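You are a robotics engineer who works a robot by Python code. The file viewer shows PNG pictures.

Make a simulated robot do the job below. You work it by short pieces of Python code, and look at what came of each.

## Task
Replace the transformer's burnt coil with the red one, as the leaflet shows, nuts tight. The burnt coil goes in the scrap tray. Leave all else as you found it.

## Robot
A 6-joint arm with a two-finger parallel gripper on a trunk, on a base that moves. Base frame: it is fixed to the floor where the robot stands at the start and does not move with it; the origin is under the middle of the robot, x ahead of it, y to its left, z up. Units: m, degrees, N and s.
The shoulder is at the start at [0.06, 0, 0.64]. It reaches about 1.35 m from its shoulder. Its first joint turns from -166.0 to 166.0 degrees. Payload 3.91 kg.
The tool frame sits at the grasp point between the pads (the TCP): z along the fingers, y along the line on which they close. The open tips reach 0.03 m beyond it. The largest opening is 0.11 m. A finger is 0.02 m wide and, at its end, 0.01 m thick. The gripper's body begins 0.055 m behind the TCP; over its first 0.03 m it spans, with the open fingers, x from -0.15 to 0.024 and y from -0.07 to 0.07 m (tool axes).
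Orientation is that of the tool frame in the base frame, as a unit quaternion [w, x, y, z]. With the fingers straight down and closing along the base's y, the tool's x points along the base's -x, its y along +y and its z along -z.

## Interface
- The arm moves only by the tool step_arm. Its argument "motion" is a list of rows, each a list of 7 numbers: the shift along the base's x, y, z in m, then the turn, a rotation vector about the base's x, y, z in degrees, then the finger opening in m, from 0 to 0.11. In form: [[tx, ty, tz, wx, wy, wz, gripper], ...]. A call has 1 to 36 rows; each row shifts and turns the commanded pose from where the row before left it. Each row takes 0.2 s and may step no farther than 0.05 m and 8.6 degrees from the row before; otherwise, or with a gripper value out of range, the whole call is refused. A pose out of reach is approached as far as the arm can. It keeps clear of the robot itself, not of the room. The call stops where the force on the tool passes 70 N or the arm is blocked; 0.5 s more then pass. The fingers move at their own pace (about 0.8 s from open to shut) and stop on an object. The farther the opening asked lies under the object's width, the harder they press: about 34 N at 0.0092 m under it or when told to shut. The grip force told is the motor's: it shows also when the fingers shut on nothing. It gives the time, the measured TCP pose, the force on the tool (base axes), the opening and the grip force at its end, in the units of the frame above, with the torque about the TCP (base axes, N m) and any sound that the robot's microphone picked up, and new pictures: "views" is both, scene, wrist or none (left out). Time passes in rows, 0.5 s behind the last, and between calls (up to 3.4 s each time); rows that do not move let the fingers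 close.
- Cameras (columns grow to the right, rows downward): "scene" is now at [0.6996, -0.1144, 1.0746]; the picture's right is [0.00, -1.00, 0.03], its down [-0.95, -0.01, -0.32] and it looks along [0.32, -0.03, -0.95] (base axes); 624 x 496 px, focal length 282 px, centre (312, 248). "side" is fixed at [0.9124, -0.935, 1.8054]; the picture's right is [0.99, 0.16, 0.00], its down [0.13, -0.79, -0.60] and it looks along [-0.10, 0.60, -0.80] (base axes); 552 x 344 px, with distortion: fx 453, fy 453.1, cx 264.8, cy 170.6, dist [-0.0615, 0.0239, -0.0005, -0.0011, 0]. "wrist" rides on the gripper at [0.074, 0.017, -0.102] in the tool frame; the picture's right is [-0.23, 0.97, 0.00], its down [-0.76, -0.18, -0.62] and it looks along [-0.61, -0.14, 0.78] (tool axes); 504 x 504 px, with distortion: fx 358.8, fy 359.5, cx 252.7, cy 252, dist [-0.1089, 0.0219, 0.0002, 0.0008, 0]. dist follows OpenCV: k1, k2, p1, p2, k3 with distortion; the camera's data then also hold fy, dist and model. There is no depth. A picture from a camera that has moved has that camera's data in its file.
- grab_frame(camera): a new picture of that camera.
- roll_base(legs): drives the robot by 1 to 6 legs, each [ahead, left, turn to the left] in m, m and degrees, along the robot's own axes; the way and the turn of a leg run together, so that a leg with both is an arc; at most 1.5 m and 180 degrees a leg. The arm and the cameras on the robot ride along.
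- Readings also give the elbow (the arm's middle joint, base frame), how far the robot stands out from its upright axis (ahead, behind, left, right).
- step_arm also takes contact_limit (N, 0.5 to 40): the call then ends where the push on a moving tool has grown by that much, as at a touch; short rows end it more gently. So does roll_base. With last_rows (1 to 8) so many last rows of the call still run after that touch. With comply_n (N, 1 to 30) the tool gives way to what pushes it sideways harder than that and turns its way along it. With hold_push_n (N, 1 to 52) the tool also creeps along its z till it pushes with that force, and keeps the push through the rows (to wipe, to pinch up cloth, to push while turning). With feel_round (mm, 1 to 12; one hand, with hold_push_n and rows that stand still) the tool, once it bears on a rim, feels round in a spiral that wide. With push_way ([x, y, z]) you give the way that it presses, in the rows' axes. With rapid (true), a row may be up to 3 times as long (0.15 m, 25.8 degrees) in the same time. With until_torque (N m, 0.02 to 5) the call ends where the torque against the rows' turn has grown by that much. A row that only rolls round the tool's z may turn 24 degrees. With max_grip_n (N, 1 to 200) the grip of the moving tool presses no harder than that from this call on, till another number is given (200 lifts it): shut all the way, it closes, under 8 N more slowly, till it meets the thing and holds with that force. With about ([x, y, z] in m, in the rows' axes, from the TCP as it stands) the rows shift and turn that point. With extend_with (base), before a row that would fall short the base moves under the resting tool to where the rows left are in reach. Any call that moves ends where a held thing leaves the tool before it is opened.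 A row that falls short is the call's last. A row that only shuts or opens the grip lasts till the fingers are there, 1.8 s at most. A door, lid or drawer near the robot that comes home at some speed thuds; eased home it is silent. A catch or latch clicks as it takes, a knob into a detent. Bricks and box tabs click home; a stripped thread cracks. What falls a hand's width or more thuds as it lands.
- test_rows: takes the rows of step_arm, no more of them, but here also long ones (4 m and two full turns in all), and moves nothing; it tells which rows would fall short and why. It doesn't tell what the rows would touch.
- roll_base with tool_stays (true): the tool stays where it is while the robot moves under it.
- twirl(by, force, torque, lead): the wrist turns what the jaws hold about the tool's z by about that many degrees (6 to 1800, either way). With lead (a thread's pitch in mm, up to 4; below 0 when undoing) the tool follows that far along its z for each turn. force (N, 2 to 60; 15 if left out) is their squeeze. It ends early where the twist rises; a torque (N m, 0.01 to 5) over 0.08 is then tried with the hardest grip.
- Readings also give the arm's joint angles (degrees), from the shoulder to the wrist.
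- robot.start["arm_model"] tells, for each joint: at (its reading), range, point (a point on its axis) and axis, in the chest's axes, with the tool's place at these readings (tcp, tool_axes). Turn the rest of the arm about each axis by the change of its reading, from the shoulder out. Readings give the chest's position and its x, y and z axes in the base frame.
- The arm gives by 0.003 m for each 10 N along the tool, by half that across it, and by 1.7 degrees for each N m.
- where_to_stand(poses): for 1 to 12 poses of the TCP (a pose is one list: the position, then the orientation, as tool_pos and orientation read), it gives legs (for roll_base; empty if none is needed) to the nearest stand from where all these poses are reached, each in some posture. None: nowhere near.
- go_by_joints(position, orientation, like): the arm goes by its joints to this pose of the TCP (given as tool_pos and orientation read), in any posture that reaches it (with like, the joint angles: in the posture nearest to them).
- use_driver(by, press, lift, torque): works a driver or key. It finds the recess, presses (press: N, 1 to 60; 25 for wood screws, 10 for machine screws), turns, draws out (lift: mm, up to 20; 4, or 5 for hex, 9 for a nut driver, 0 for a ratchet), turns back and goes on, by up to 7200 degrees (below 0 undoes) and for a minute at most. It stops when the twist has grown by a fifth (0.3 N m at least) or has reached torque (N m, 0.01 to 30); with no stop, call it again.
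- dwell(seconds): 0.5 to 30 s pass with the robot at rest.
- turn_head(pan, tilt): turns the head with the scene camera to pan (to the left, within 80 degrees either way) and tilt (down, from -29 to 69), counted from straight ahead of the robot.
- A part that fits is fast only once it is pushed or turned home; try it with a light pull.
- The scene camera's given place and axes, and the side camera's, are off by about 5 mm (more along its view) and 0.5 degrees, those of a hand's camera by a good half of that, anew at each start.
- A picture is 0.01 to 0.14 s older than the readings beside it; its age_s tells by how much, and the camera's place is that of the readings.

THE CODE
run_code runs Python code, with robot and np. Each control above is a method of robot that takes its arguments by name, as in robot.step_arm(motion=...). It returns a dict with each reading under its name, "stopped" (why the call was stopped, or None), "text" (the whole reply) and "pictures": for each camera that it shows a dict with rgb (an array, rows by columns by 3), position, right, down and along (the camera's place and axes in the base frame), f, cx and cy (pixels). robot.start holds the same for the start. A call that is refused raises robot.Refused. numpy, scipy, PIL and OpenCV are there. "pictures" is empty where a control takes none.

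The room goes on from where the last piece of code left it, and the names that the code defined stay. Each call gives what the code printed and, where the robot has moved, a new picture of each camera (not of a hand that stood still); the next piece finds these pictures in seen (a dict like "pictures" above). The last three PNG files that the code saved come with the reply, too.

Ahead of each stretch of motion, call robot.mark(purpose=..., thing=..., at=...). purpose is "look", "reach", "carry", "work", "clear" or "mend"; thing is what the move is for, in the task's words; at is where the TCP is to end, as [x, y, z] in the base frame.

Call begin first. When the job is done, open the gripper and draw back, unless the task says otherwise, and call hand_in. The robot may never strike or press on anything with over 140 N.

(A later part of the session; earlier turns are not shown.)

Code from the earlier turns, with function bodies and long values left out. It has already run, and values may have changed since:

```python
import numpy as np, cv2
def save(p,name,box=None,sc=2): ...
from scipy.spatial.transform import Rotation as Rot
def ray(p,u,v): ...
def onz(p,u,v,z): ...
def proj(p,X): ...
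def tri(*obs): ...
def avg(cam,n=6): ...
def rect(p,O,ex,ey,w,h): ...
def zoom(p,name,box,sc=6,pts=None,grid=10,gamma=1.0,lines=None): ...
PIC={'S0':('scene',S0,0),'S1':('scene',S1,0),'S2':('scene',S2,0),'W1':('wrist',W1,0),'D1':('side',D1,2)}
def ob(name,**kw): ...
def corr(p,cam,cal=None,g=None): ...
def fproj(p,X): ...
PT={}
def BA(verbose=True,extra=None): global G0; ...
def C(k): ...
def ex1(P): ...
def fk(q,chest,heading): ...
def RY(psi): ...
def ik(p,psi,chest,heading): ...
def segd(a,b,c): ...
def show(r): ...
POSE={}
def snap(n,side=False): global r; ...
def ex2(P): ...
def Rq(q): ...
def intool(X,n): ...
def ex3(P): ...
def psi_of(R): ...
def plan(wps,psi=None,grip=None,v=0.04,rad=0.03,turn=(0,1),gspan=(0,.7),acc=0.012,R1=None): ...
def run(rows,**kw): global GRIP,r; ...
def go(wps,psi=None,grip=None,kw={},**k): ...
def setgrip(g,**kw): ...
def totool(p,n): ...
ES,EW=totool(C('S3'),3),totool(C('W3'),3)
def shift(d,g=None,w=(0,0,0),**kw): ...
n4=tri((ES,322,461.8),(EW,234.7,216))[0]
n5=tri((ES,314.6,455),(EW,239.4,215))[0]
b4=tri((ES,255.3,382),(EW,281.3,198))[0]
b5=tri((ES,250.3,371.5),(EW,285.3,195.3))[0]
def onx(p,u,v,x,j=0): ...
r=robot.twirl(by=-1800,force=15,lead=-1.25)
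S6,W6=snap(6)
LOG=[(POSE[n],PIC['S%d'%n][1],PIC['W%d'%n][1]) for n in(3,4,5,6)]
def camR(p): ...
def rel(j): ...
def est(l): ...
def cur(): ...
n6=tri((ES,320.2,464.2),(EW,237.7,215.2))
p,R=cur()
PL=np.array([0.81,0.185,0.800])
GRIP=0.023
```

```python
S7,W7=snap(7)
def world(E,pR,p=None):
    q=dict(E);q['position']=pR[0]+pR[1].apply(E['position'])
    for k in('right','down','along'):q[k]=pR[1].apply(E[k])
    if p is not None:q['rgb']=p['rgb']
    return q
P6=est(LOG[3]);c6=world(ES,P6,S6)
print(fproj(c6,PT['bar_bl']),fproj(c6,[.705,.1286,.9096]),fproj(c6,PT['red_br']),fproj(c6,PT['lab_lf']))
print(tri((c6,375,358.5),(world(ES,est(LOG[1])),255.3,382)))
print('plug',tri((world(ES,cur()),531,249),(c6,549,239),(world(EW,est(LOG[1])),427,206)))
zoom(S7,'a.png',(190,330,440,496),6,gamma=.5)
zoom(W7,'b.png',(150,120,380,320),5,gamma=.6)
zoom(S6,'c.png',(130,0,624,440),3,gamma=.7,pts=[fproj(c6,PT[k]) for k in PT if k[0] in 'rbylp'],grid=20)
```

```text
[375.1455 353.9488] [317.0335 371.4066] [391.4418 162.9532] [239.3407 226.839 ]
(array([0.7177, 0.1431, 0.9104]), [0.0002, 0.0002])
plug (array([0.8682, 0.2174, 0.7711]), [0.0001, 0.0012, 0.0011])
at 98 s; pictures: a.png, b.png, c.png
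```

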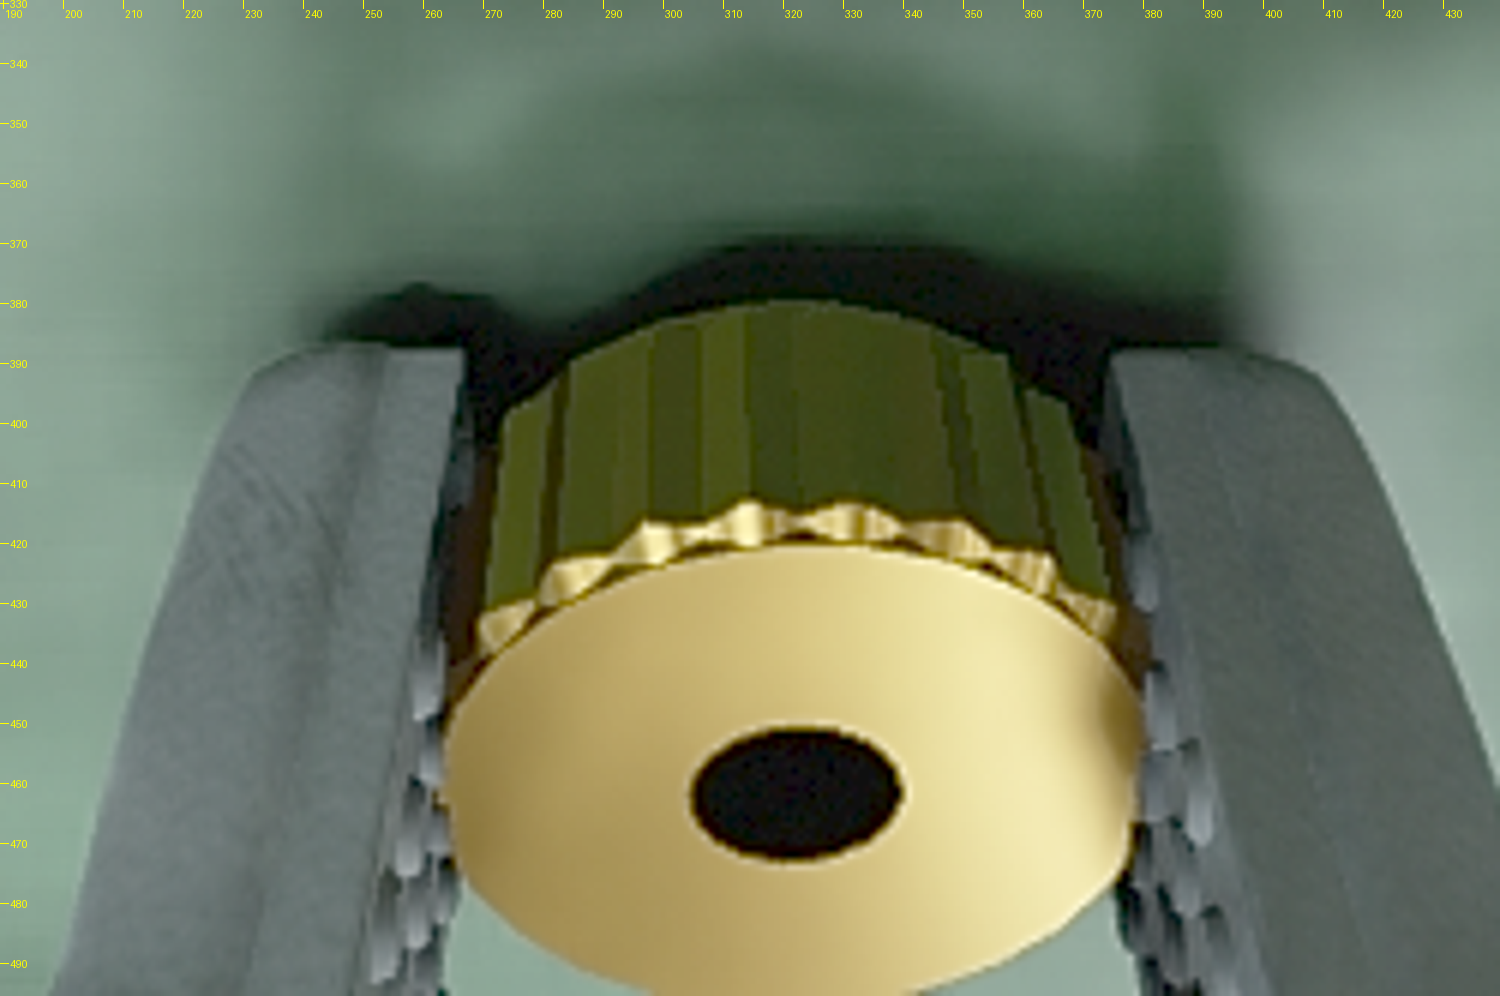

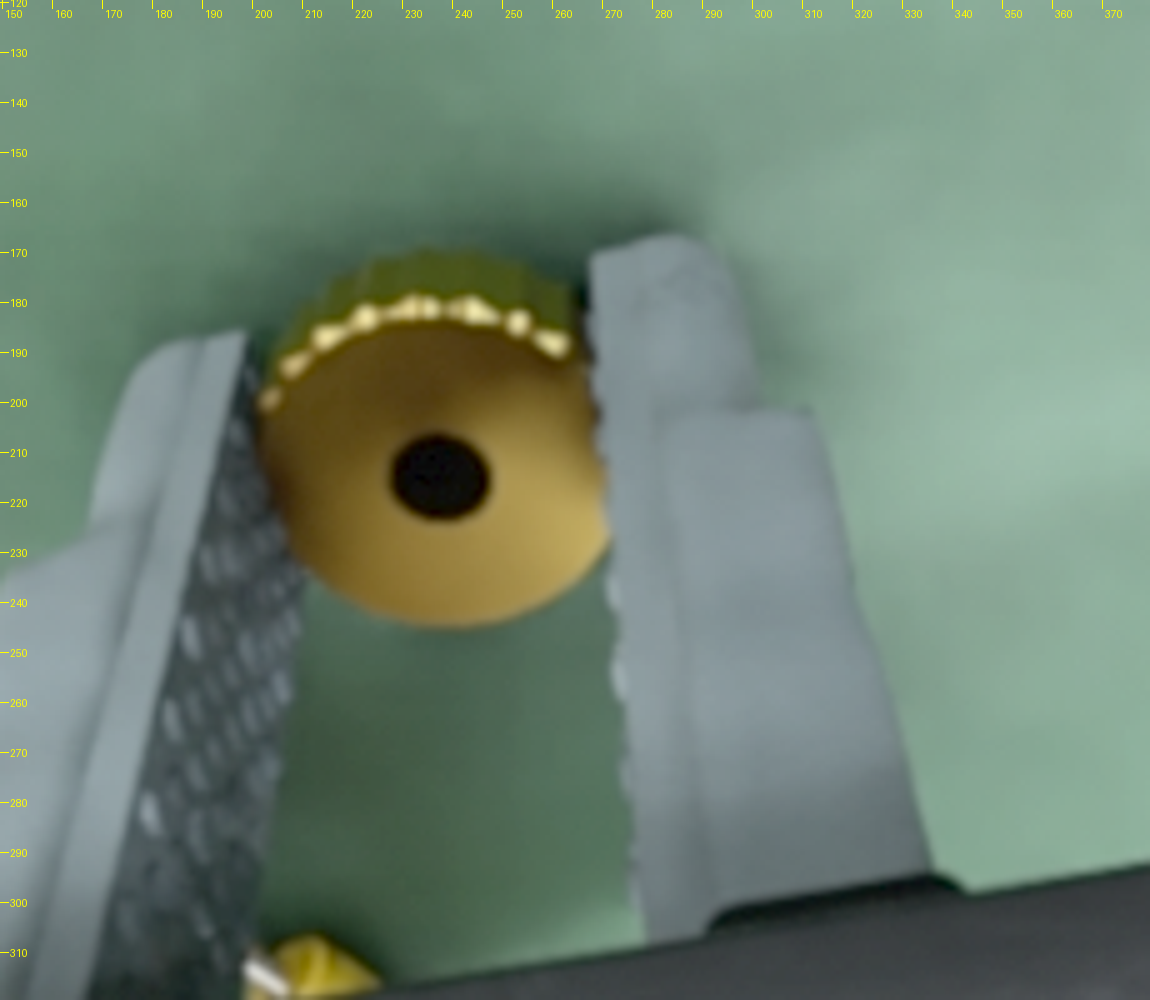

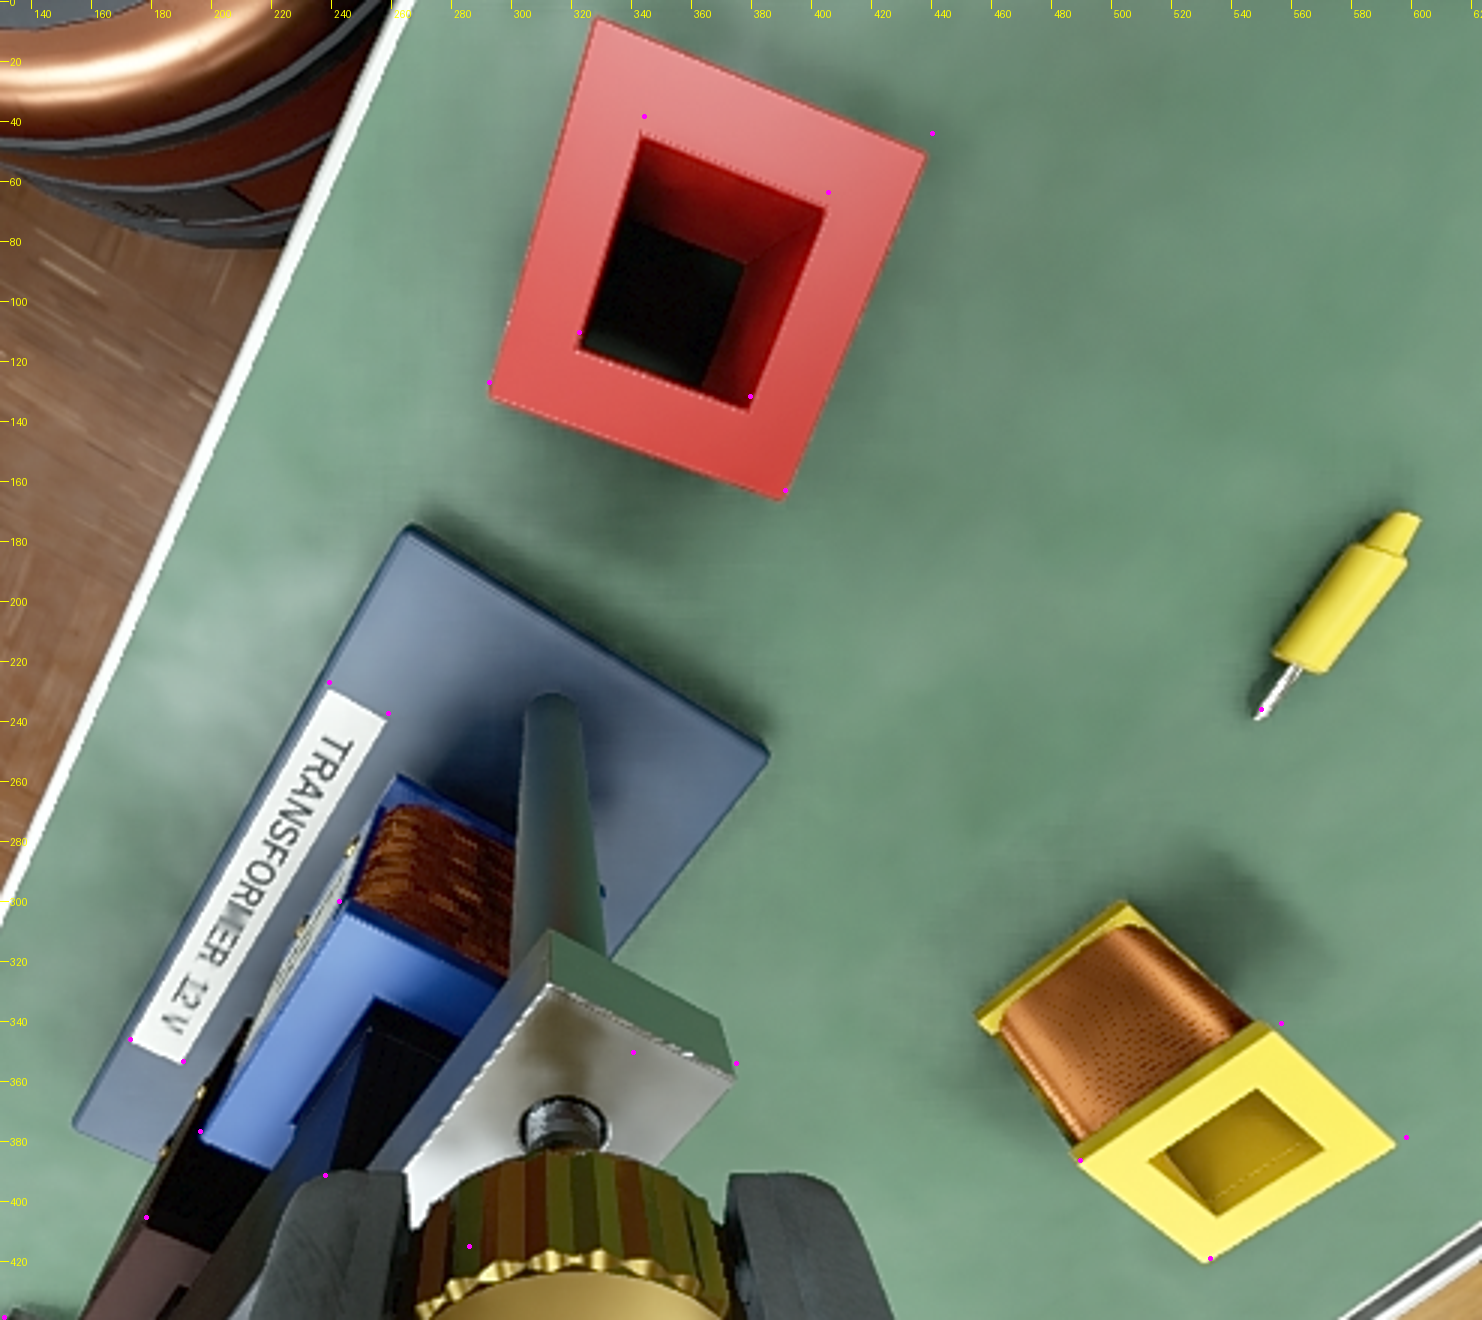

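```python
def piv(p): return p['position']-.0927*p['along']+.0245*p['down']
for l in LOG:
    Rr=Rq(l[0]['orientation']).inv();print(l[0]['head pan, tilt'],Rr.apply(l[1]['along']),Rr.apply(piv(l[1])-l[0]['tool_pos']),Rr.apply(l[2]['position']-l[0]['tool_pos']))
def est(l):
    w=rel(2);pv=np.mean([Rq(k[0]['orientation']).inv().apply(piv(k[1])-k[0]['tool_pos']) for k in LOG],0)
    R=Rot.concatenate([Rq(l[0]['orientation']),camR(l[2])*w[1].inv()]).mean()
    return np.mean([l[0]['tool_pos'],piv(l[1])-R.apply(pv),l[2]['position']-R.apply(w[0])],0),R
PL,RL=cur();print(PL)
robot.mark(purpose='clear',thing='left nut',at=(PL+[0,0,.03]).tolist())
setgrip(0.042)
NR=np.array([0.6983,-0.0467,0.9395])
robot.mark(purpose='reach',thing='right nut',at=NR.tolist())
go([PL+[0,0,.13],[.75,.05,.985],NR+[0,0,.05],NR],psi=-25,rad=[.09,.05,.03],turn=(.1,.9),acc=.008)
S8,W8=snap(8);print(cur()[0])
zoom(S8,'a.png',(190,330,440,496),6,pts=fproj(ES,[0,0,.0129]),gamma=.7)
zoom(W8,'b.png',(150,120,380,320),6,pts=fproj(EW,[0,0,.0129]),gamma=.7)
```

```text
[0.0, 22.0] [0.3764 0.0014 0.9265] [-0.0854 -0.0003 -0.1282] [ 0.0742  0.0172 -0.1021]
[0.0, 22.0] [ 0.3749 -0.0001  0.927 ] [-0.0852 -0.0008 -0.1278] [ 0.0748  0.0153 -0.1014]
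[0.0, 22.0] [ 0.3742 -0.0006  0.9274] [-0.0845 -0.0005 -0.1297] [ 0.0753  0.0162 -0.1033]
[0.0, 22.0] [0.3761 0.0005 0.9266] [-0.0848 -0.0004 -0.1293] [ 0.0746  0.0168 -0.1035]
[0.0, 22.0] [0.3761 0.0022 0.9266] [-0.0848 -0.0003 -0.1281] [ 0.0744  0.0166 -0.103 ]
[0.8107 0.1857 0.7946]
{'stopped': None, 'time_s': 98.3, 'tool_pos': [0.8106, 0.1856, 0.7944], 'orientation': [-0.001, -0.575, 0.818, -0.003], 'ft_force': [-0.8, 0.2, -0.3], 'moment': [0.01, 0.0, 0.01], 'finger_gap': 0.0425, 'finger_force': 0.1, 'joint angles': [2.1, 3.6, 0.0, 115.8, -0.3, 60.4, -92.1]}
  > mean force: [-0.02, 0.16, 0.28]
  > joints allow a turn about the tool's z of: [260.0, -80.0]
{'stopped': None, 'time_s': 102.8, 'tool_pos': [0.6977, -0.0495, 0.9378], 'orientation': [0.001, 0.217, 0.976, 0.001], 'ft_force': [-0.6, 0.4, -0.5], 'moment': [0.03, 0.03, -0.02], 'finger_gap': 0.0425, 'finger_force': 0.1, 'joint angles': [26.7, 3.2, 0.0, 100.4, 0.1, 76.3, -21.6]}
  > joints allow a turn about the tool's z of: [190.0, -150.0]
[ 0.698  -0.049   0.9384]
at 103 s; pictures: scene, wrist, side, a.png, b.png
```

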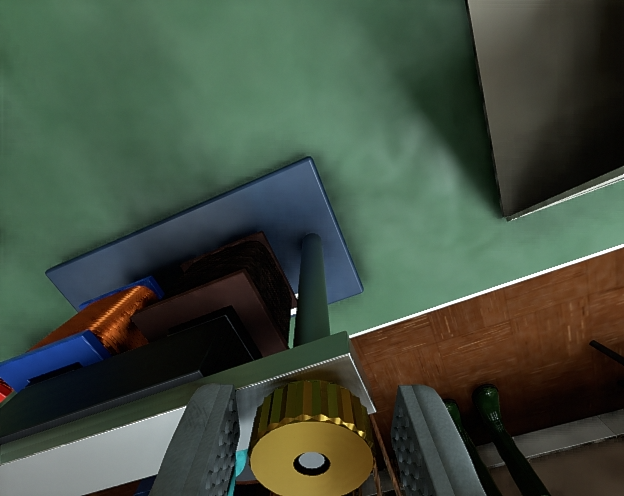

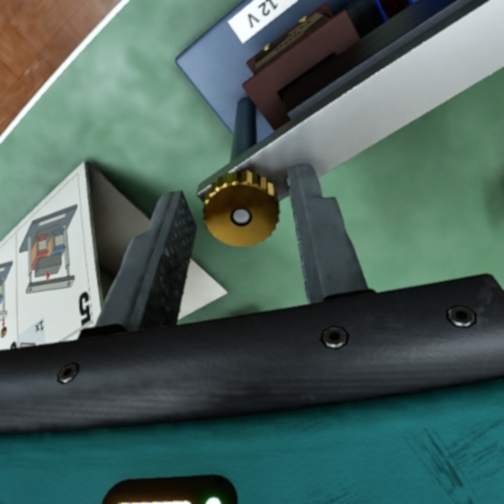

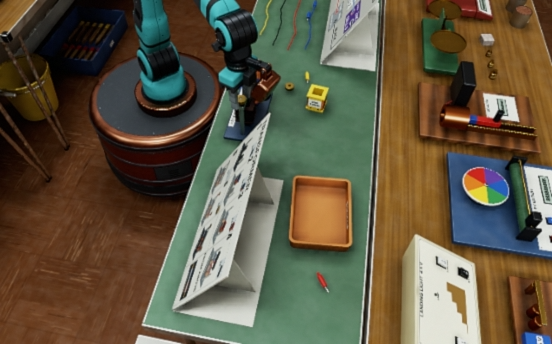

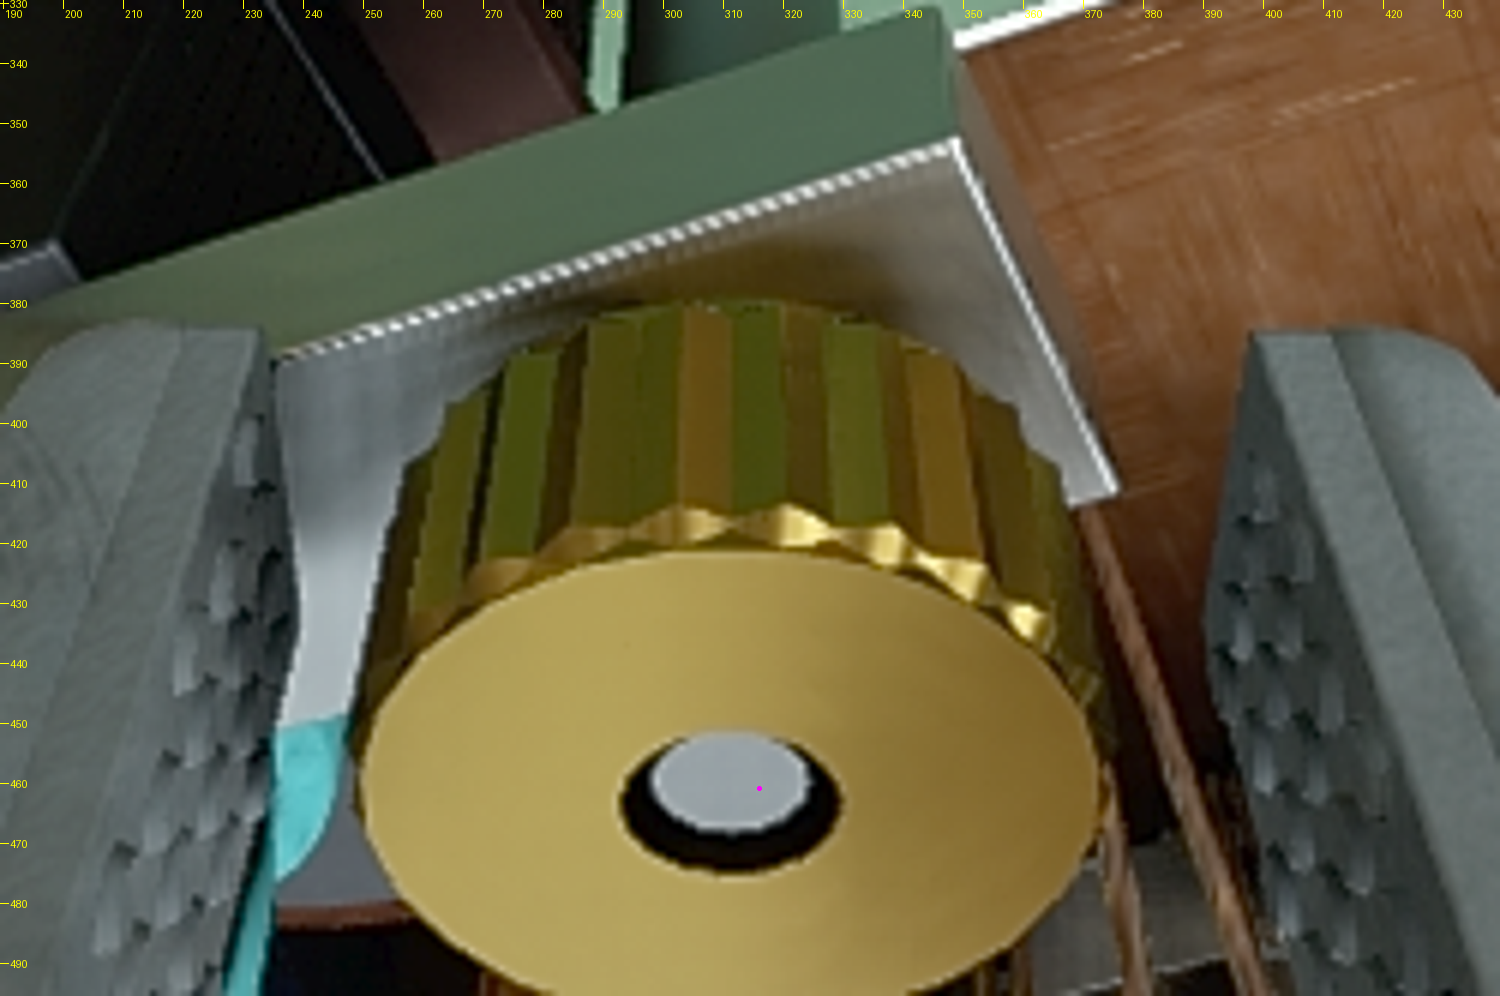

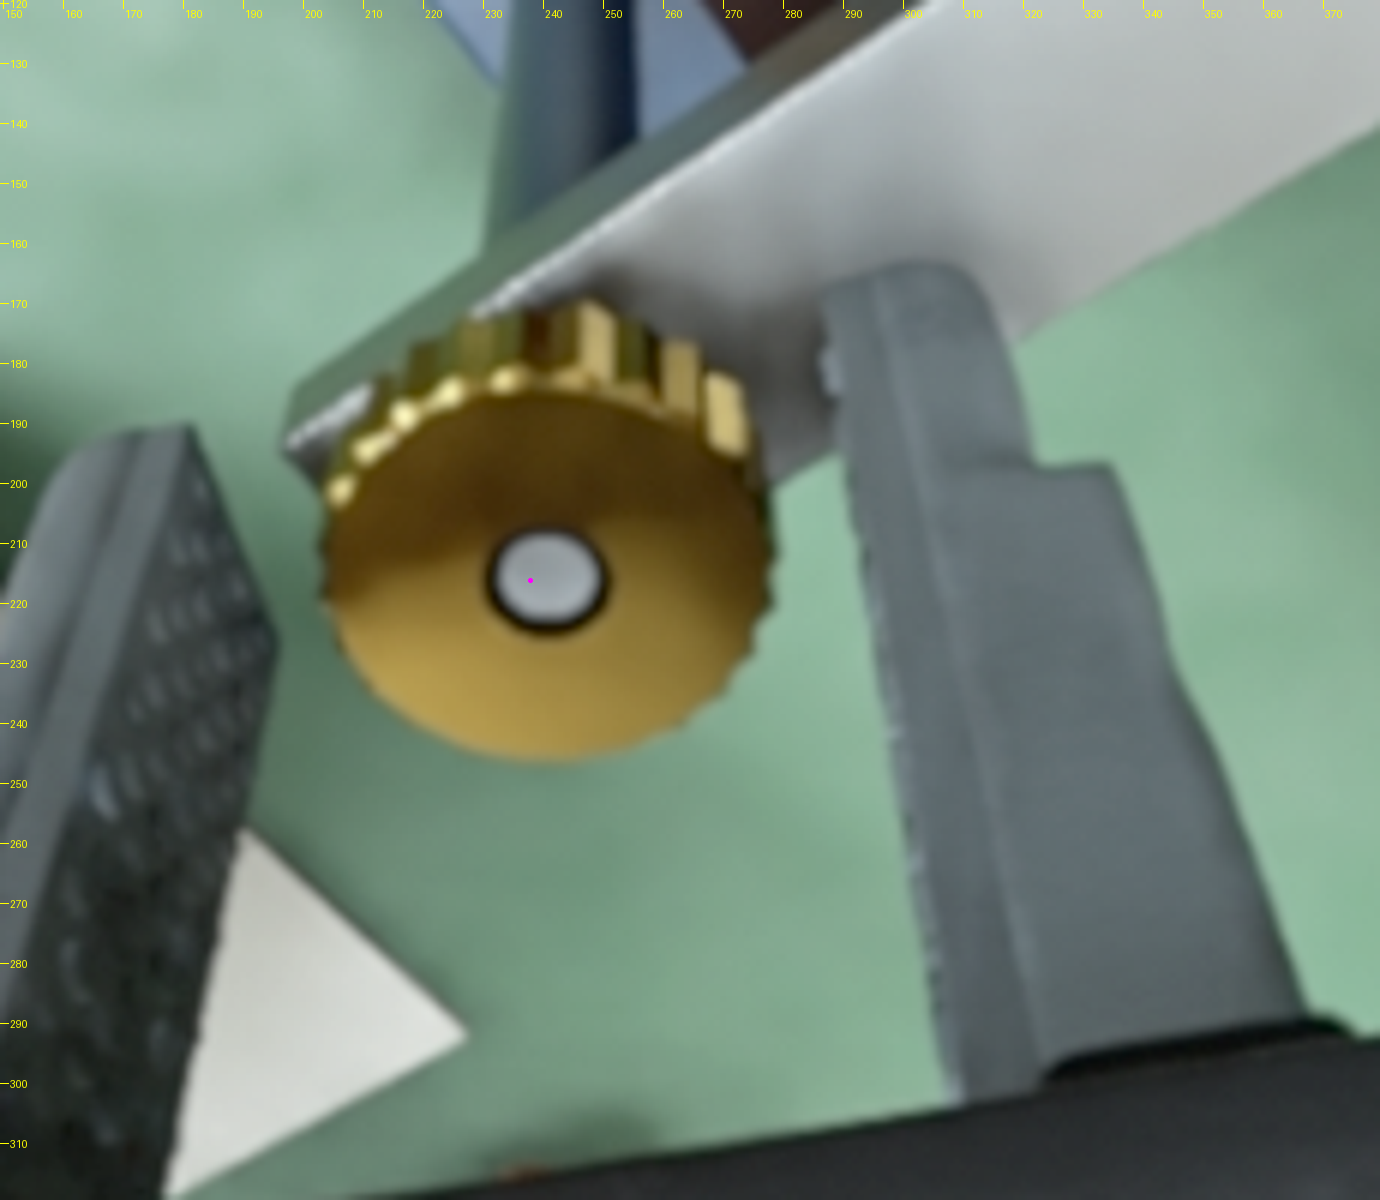

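```python
n8=tri((ES,311.2,463.2),(EW,240.8,216.3));p,R=cur();STUD_R=p+R.apply(n8[0]);STUD_L=np.array([.705,.1287,.9266]);print(n8,STUD_R)
shift(R.apply([n8[0][0],n8[0][1],0]),g=.038)
robot.mark(purpose='work',thing='right nut',at=(NR+[0,0,.01]).tolist())
r=robot.twirl(by=-1800,force=15,torque=0.8,lead=-1.25);show(r);GRIP=r['finger_gap']
S9,W9=snap(9);print(cur()[0])
```

```text
(array([0.    , 0.0012, 0.0124]), [0.0, 0.0]) [ 0.6985 -0.0479  0.926 ]
{'stopped': None, 'time_s': 103.4, 'tool_pos': [0.6979, -0.0471, 0.9386], 'orientation': [0.0, 0.217, 0.976, 0.001], 'ft_force': [-0.1, 0.5, 1.0], 'moment': [0.01, 0.01, -0.02], 'finger_gap': 0.0382, 'finger_force': 0.0, 'joint angles': [26.6, 3.2, 0.0, 100.3, 0.1, 76.4, -21.5]}
  > joints allow a turn about the tool's z of: [190.0, -150.0]
{'stopped': None, 'time_s': 166.5, 'tool_pos': [0.6986, -0.0478, 0.9432], 'orientation': [0.002, 0.792, -0.61, -0.007], 'ft_force': [-0.4, -0.4, -0.4], 'moment': [-0.01, 0.02, 0.0], 'finger_gap': 0.0422, 'finger_force': 0.1, 'joint angles': [26.5, 3.3, 0.0, 99.8, -0.3, 77.5, -151.1]}
  > mean force: [-0.47, 0.23, 0.39]
  > fingers rolled: -1210.0
  > strokes: 8
[ 0.6979 -0.0471  0.9427]
at 166 s; pictures: scene, wrist, side
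```

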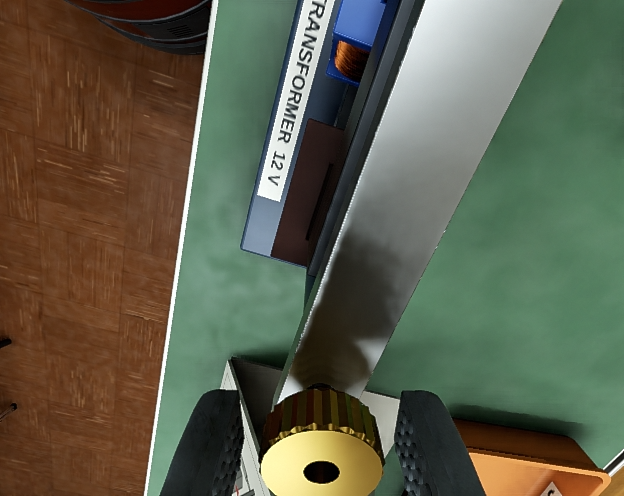

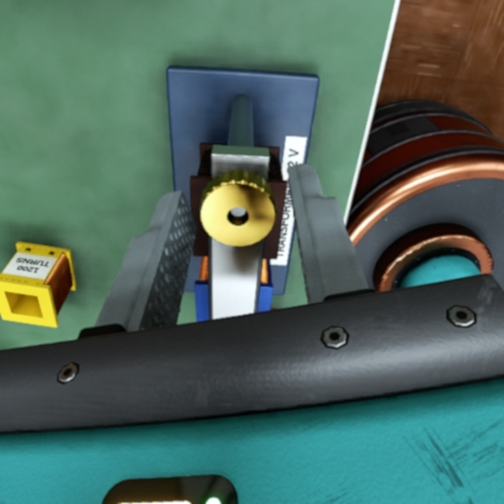

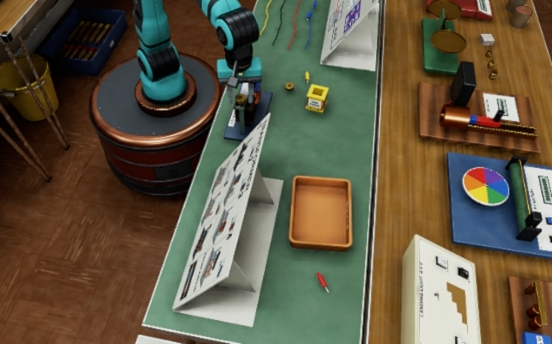

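```python
r=robot.twirl(by=-900,force=15,lead=-1.25);show(r);GRIP=r['finger_gap']
S10,W10=snap(10);print(cur()[0],psi_of(cur()[1]))
zoom(S10,'a.png',(190,310,440,496),5,pts=fproj(ES,[0,0,.0129]),gamma=.7)
zoom(W10,'b.png',(150,120,380,320),5,pts=fproj(EW,[0,0,.0129]),gamma=.7)
```

```text
{'stopped': 'it has come off its thread and is still held', 'time_s': 186.4, 'tool_pos': [0.6978, -0.048, 0.95], 'orientation': [0.003, 0.79, -0.613, -0.003], 'ft_force': [-0.1, 0.5, -1.1], 'moment': [0.01, 0.03, 0.02], 'finger_gap': 0.0273, 'finger_force': 13.2, 'joint angles': [26.5, 3.1, 0.0, 99.3, -0.3, 77.7, -150.8]}
  > fingers rolled: -360.0
  > strokes: 3
  > stopped: it has come off its thread and is still held
[ 0.6979 -0.0474  0.9495] 104.34374899330153
at 186 s; pictures: scene, wrist, side, a.png, b.png
```

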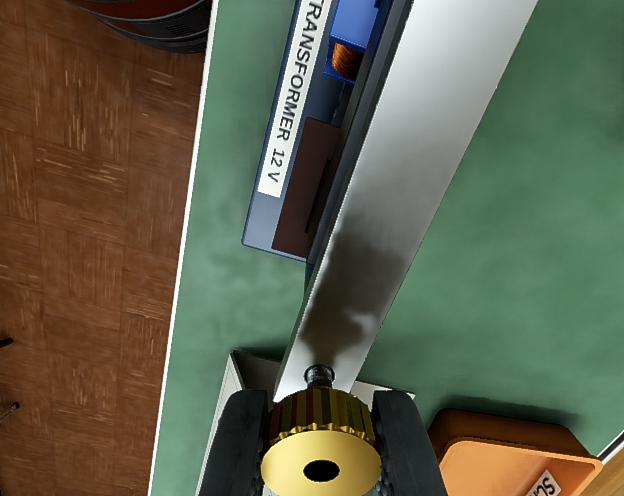

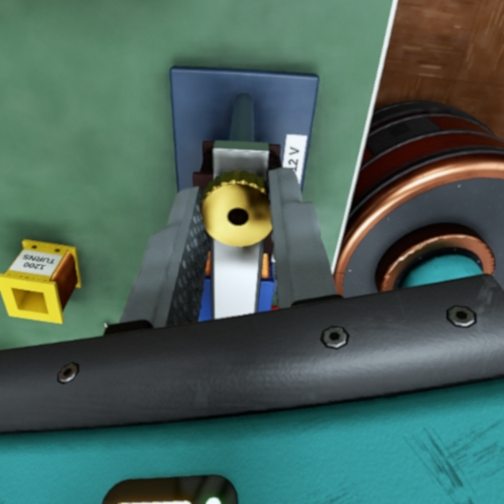

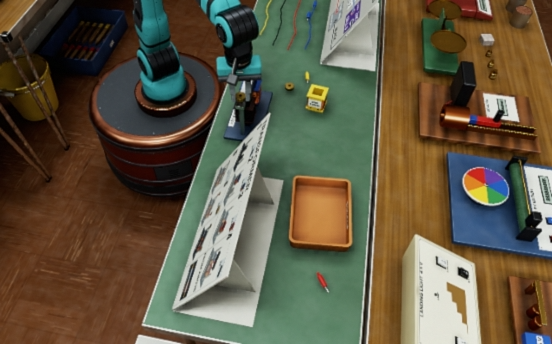

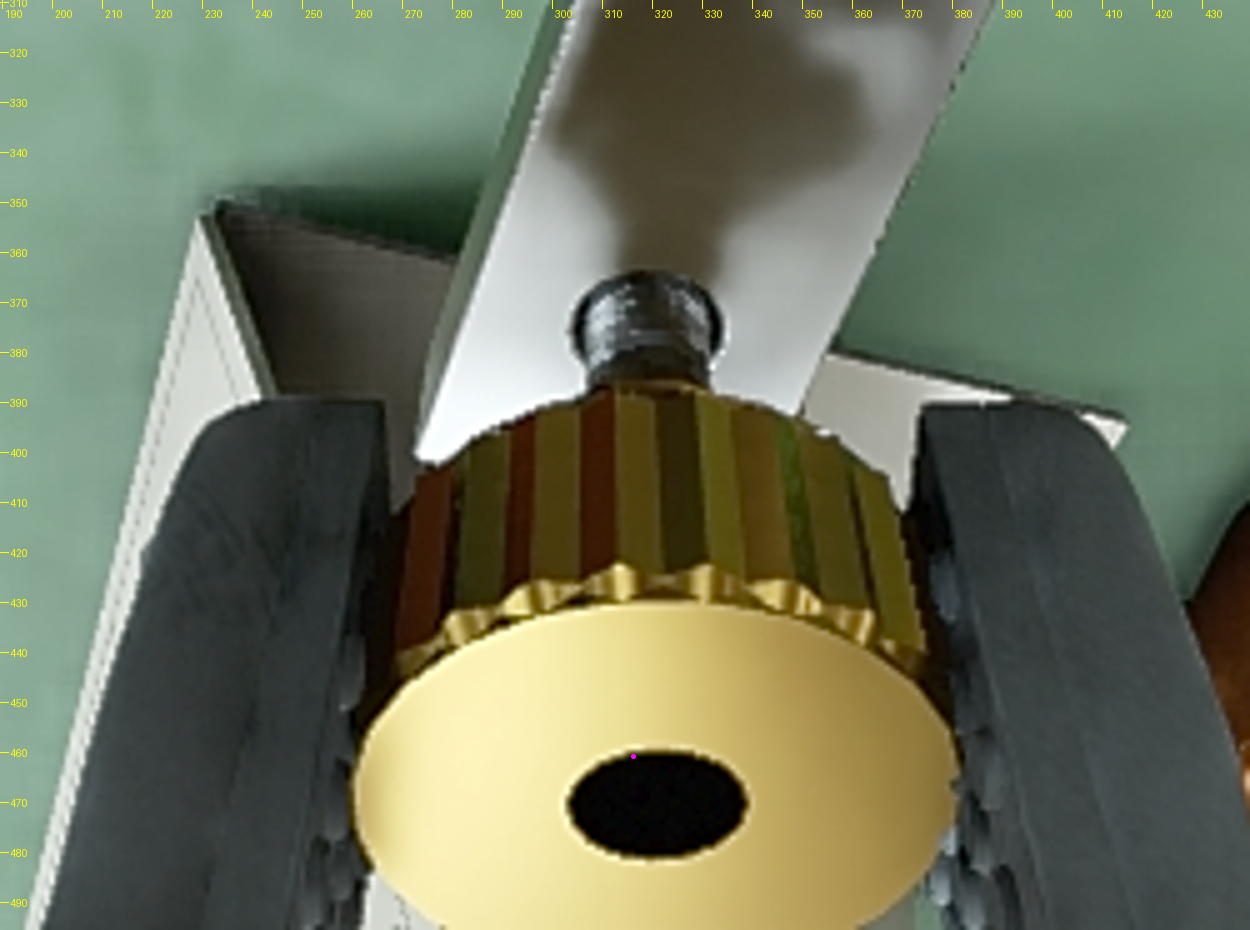

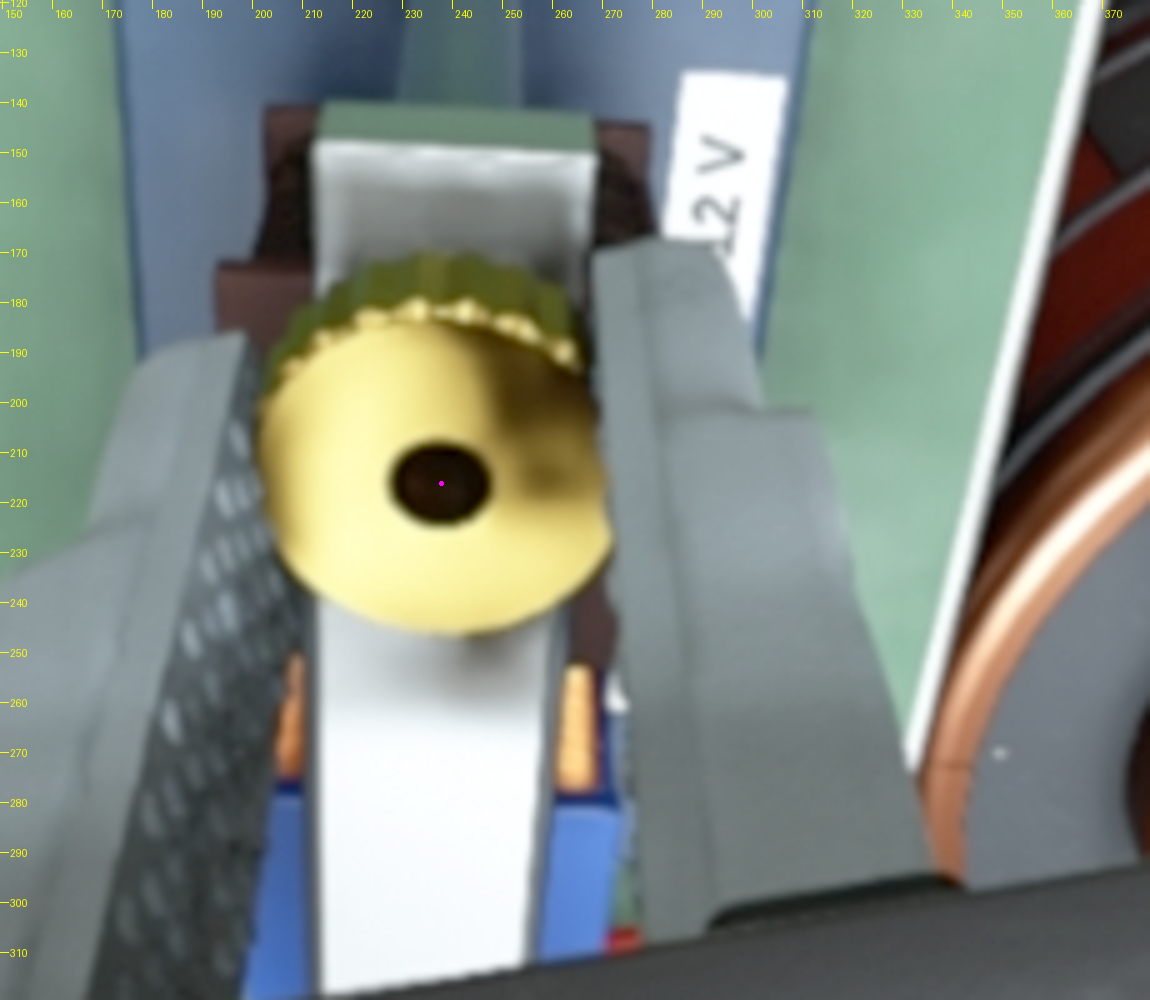

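```python
p,R=cur();OFF_R=p.copy()
PR=np.array([0.955,-0.04,0.7935])
robot.mark(purpose='carry',thing='right nut',at=PR.tolist())
GRIP=0.023
go([p+[0,0,.035],[PR[0]-.01,PR[1],p[2]+.01],PR+[0,0,.04],PR+[0,0,.004]],psi=88,rad=[.017,.07,.015],turn=(.1,.8),acc=.008)
run([[0,0,-.002,0,0,0,GRIP]]*5,contact_limit=3)
print(cur()[0])
```

```text
{'stopped': None, 'time_s': 190.1, 'tool_pos': [0.955, -0.0403, 0.7956], 'orientation': [0.001, -0.696, 0.718, 0.0], 'ft_force': [-0.7, 0.0, -0.9], 'moment': [0.02, -0.02, 0.0], 'finger_gap': 0.0272, 'finger_force': 16.7, 'joint angles': [13.0, 24.4, 0.0, 86.7, 0.0, 68.5, -121.1]}
  > joints allow a turn about the tool's z of: [290.0, -50.0]
{'stopped': "stopped in row 4: the force on the tool changed by as much as was asked; the commanded pose now lies on the row's line, as far along as the tool got", 'time_s': 191.5, 'tool_pos': [0.9561, -0.041, 0.7916], 'orientation': [0.0, -0.696, 0.718, 0.0], 'ft_force': [-0.1, -0.2, -0.7], 'moment': [0.02, 0.02, 0.01], 'finger_gap': 0.0272, 'finger_force': 16.8, 'joint angles': [13.1, 24.6, 0.0, 86.9, 0.0, 68.2, -121.1]}
  > joints allow a turn about the tool's z of: [290.0, -50.0]
  > stopped in row 4: the force on the tool changed by as much as was asked; the commanded pose now lies on the row's line, as far along as the tool got
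[ 0.9549 -0.0401  0.7924]
at 191 s; pictures: scene, wrist, side
```

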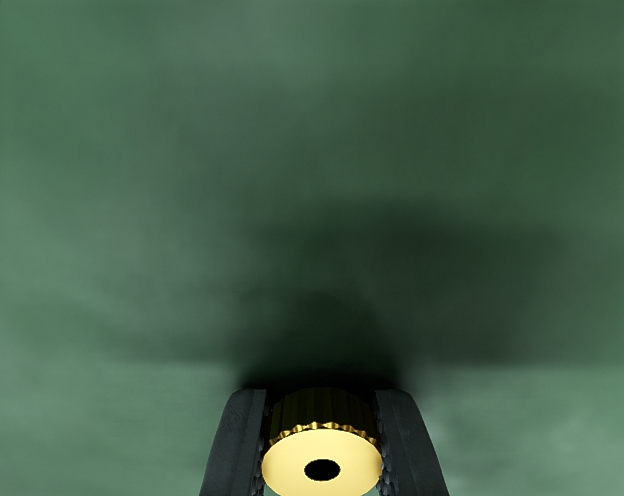

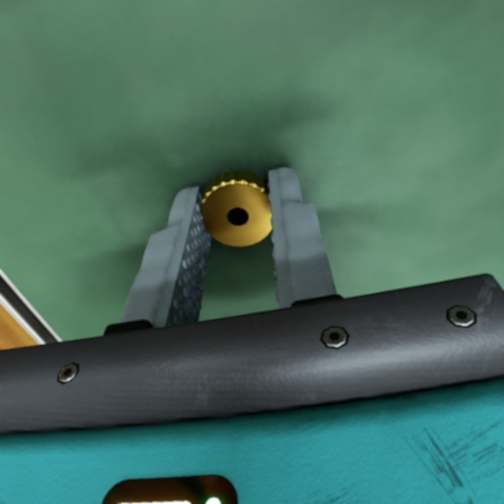

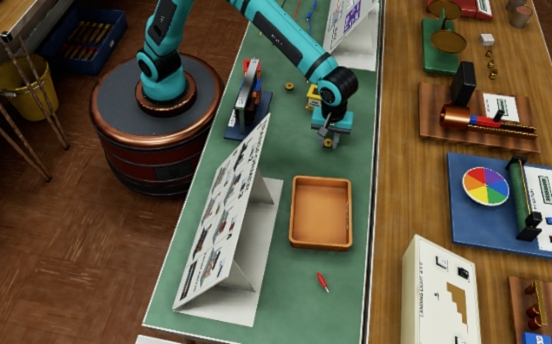

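```python
PR,RR=cur()
robot.mark(purpose='clear',thing='right nut',at=(PR+[0,0,.03]).tolist())
setgrip(0.042)
MID=np.array([.7016,.0405,0]);PSI=87.8
BAR=MID+[0,0,.9275]
robot.mark(purpose='reach',thing='clamp bar',at=BAR.tolist())
go([PR+[0,0,.14],BAR+[.08,-.02,.065],BAR+[0,0,.06],BAR+[0,0,.010]],psi=PSI,rad=[.10,.05,.03],turn=(.1,.9),acc=.008)
S11,W11=snap(11);print(cur()[0],psi_of(cur()[1]))
def box(c,sx,sy,z,ang):
    Rz=Rot.from_euler('z',ang,degrees=True);return np.array([c[0],c[1],z])+Rz.apply([[a*sx/2,b*sy/2,0] for a,b in[(1,1),(1,-1),(-1,-1),(-1,1),(1,1)]])
def dens(B,n=12): return np.concatenate([np.linspace(B[i],B[i+1],n) for i in range(len(B)-1)])
B=dens(box(MID,.024,.208,.9096,PSI-90))
zoom(S11,'a.png',(150,0,480,496),3,lines=[fproj(world(ES,cur()),B)],gamma=.7,grid=20)
zoom(W11,'b.png',(100,0,400,330),4,lines=[fproj(world(EW,cur()),B)],gamma=.7,grid=20)
```

```text
{'stopped': None, 'time_s': 192.3, 'tool_pos': [0.9562, -0.0409, 0.7916], 'orientation': [0.0, -0.696, 0.718, 0.0], 'ft_force': [-0.7, -0.8, 0.8], 'moment': [-0.04, 0.03, -0.03], 'finger_gap': 0.0423, 'finger_force': 0.1, 'joint angles': [13.1, 24.6, 0.0, 86.9, 0.0, 68.3, -121.1]}
  > mean force: [-0.08, -0.08, -0.24]
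  > joints allow a turn about the tool's z of: [290.0, -50.0]
{'stopped': None, 'time_s': 196.0, 'tool_pos': [0.7006, 0.0406, 0.9391], 'orientation': [0.002, -0.693, 0.721, -0.002], 'ft_force': [-0.2, 0.7, -0.3], 'moment': [-0.01, 0.0, -0.03], 'finger_gap': 0.0423, 'finger_force': 0.0, 'joint angles': [20.3, -2.4, 0.0, 106.5, 0.1, 75.6, -127.9]}
  > joints allow a turn about the tool's z of: [300.0, -40.0]
[0.7011 0.0403 0.9389] 87.71737501313527
at 196 s; pictures: scene, wrist, side, a.png, b.png
```

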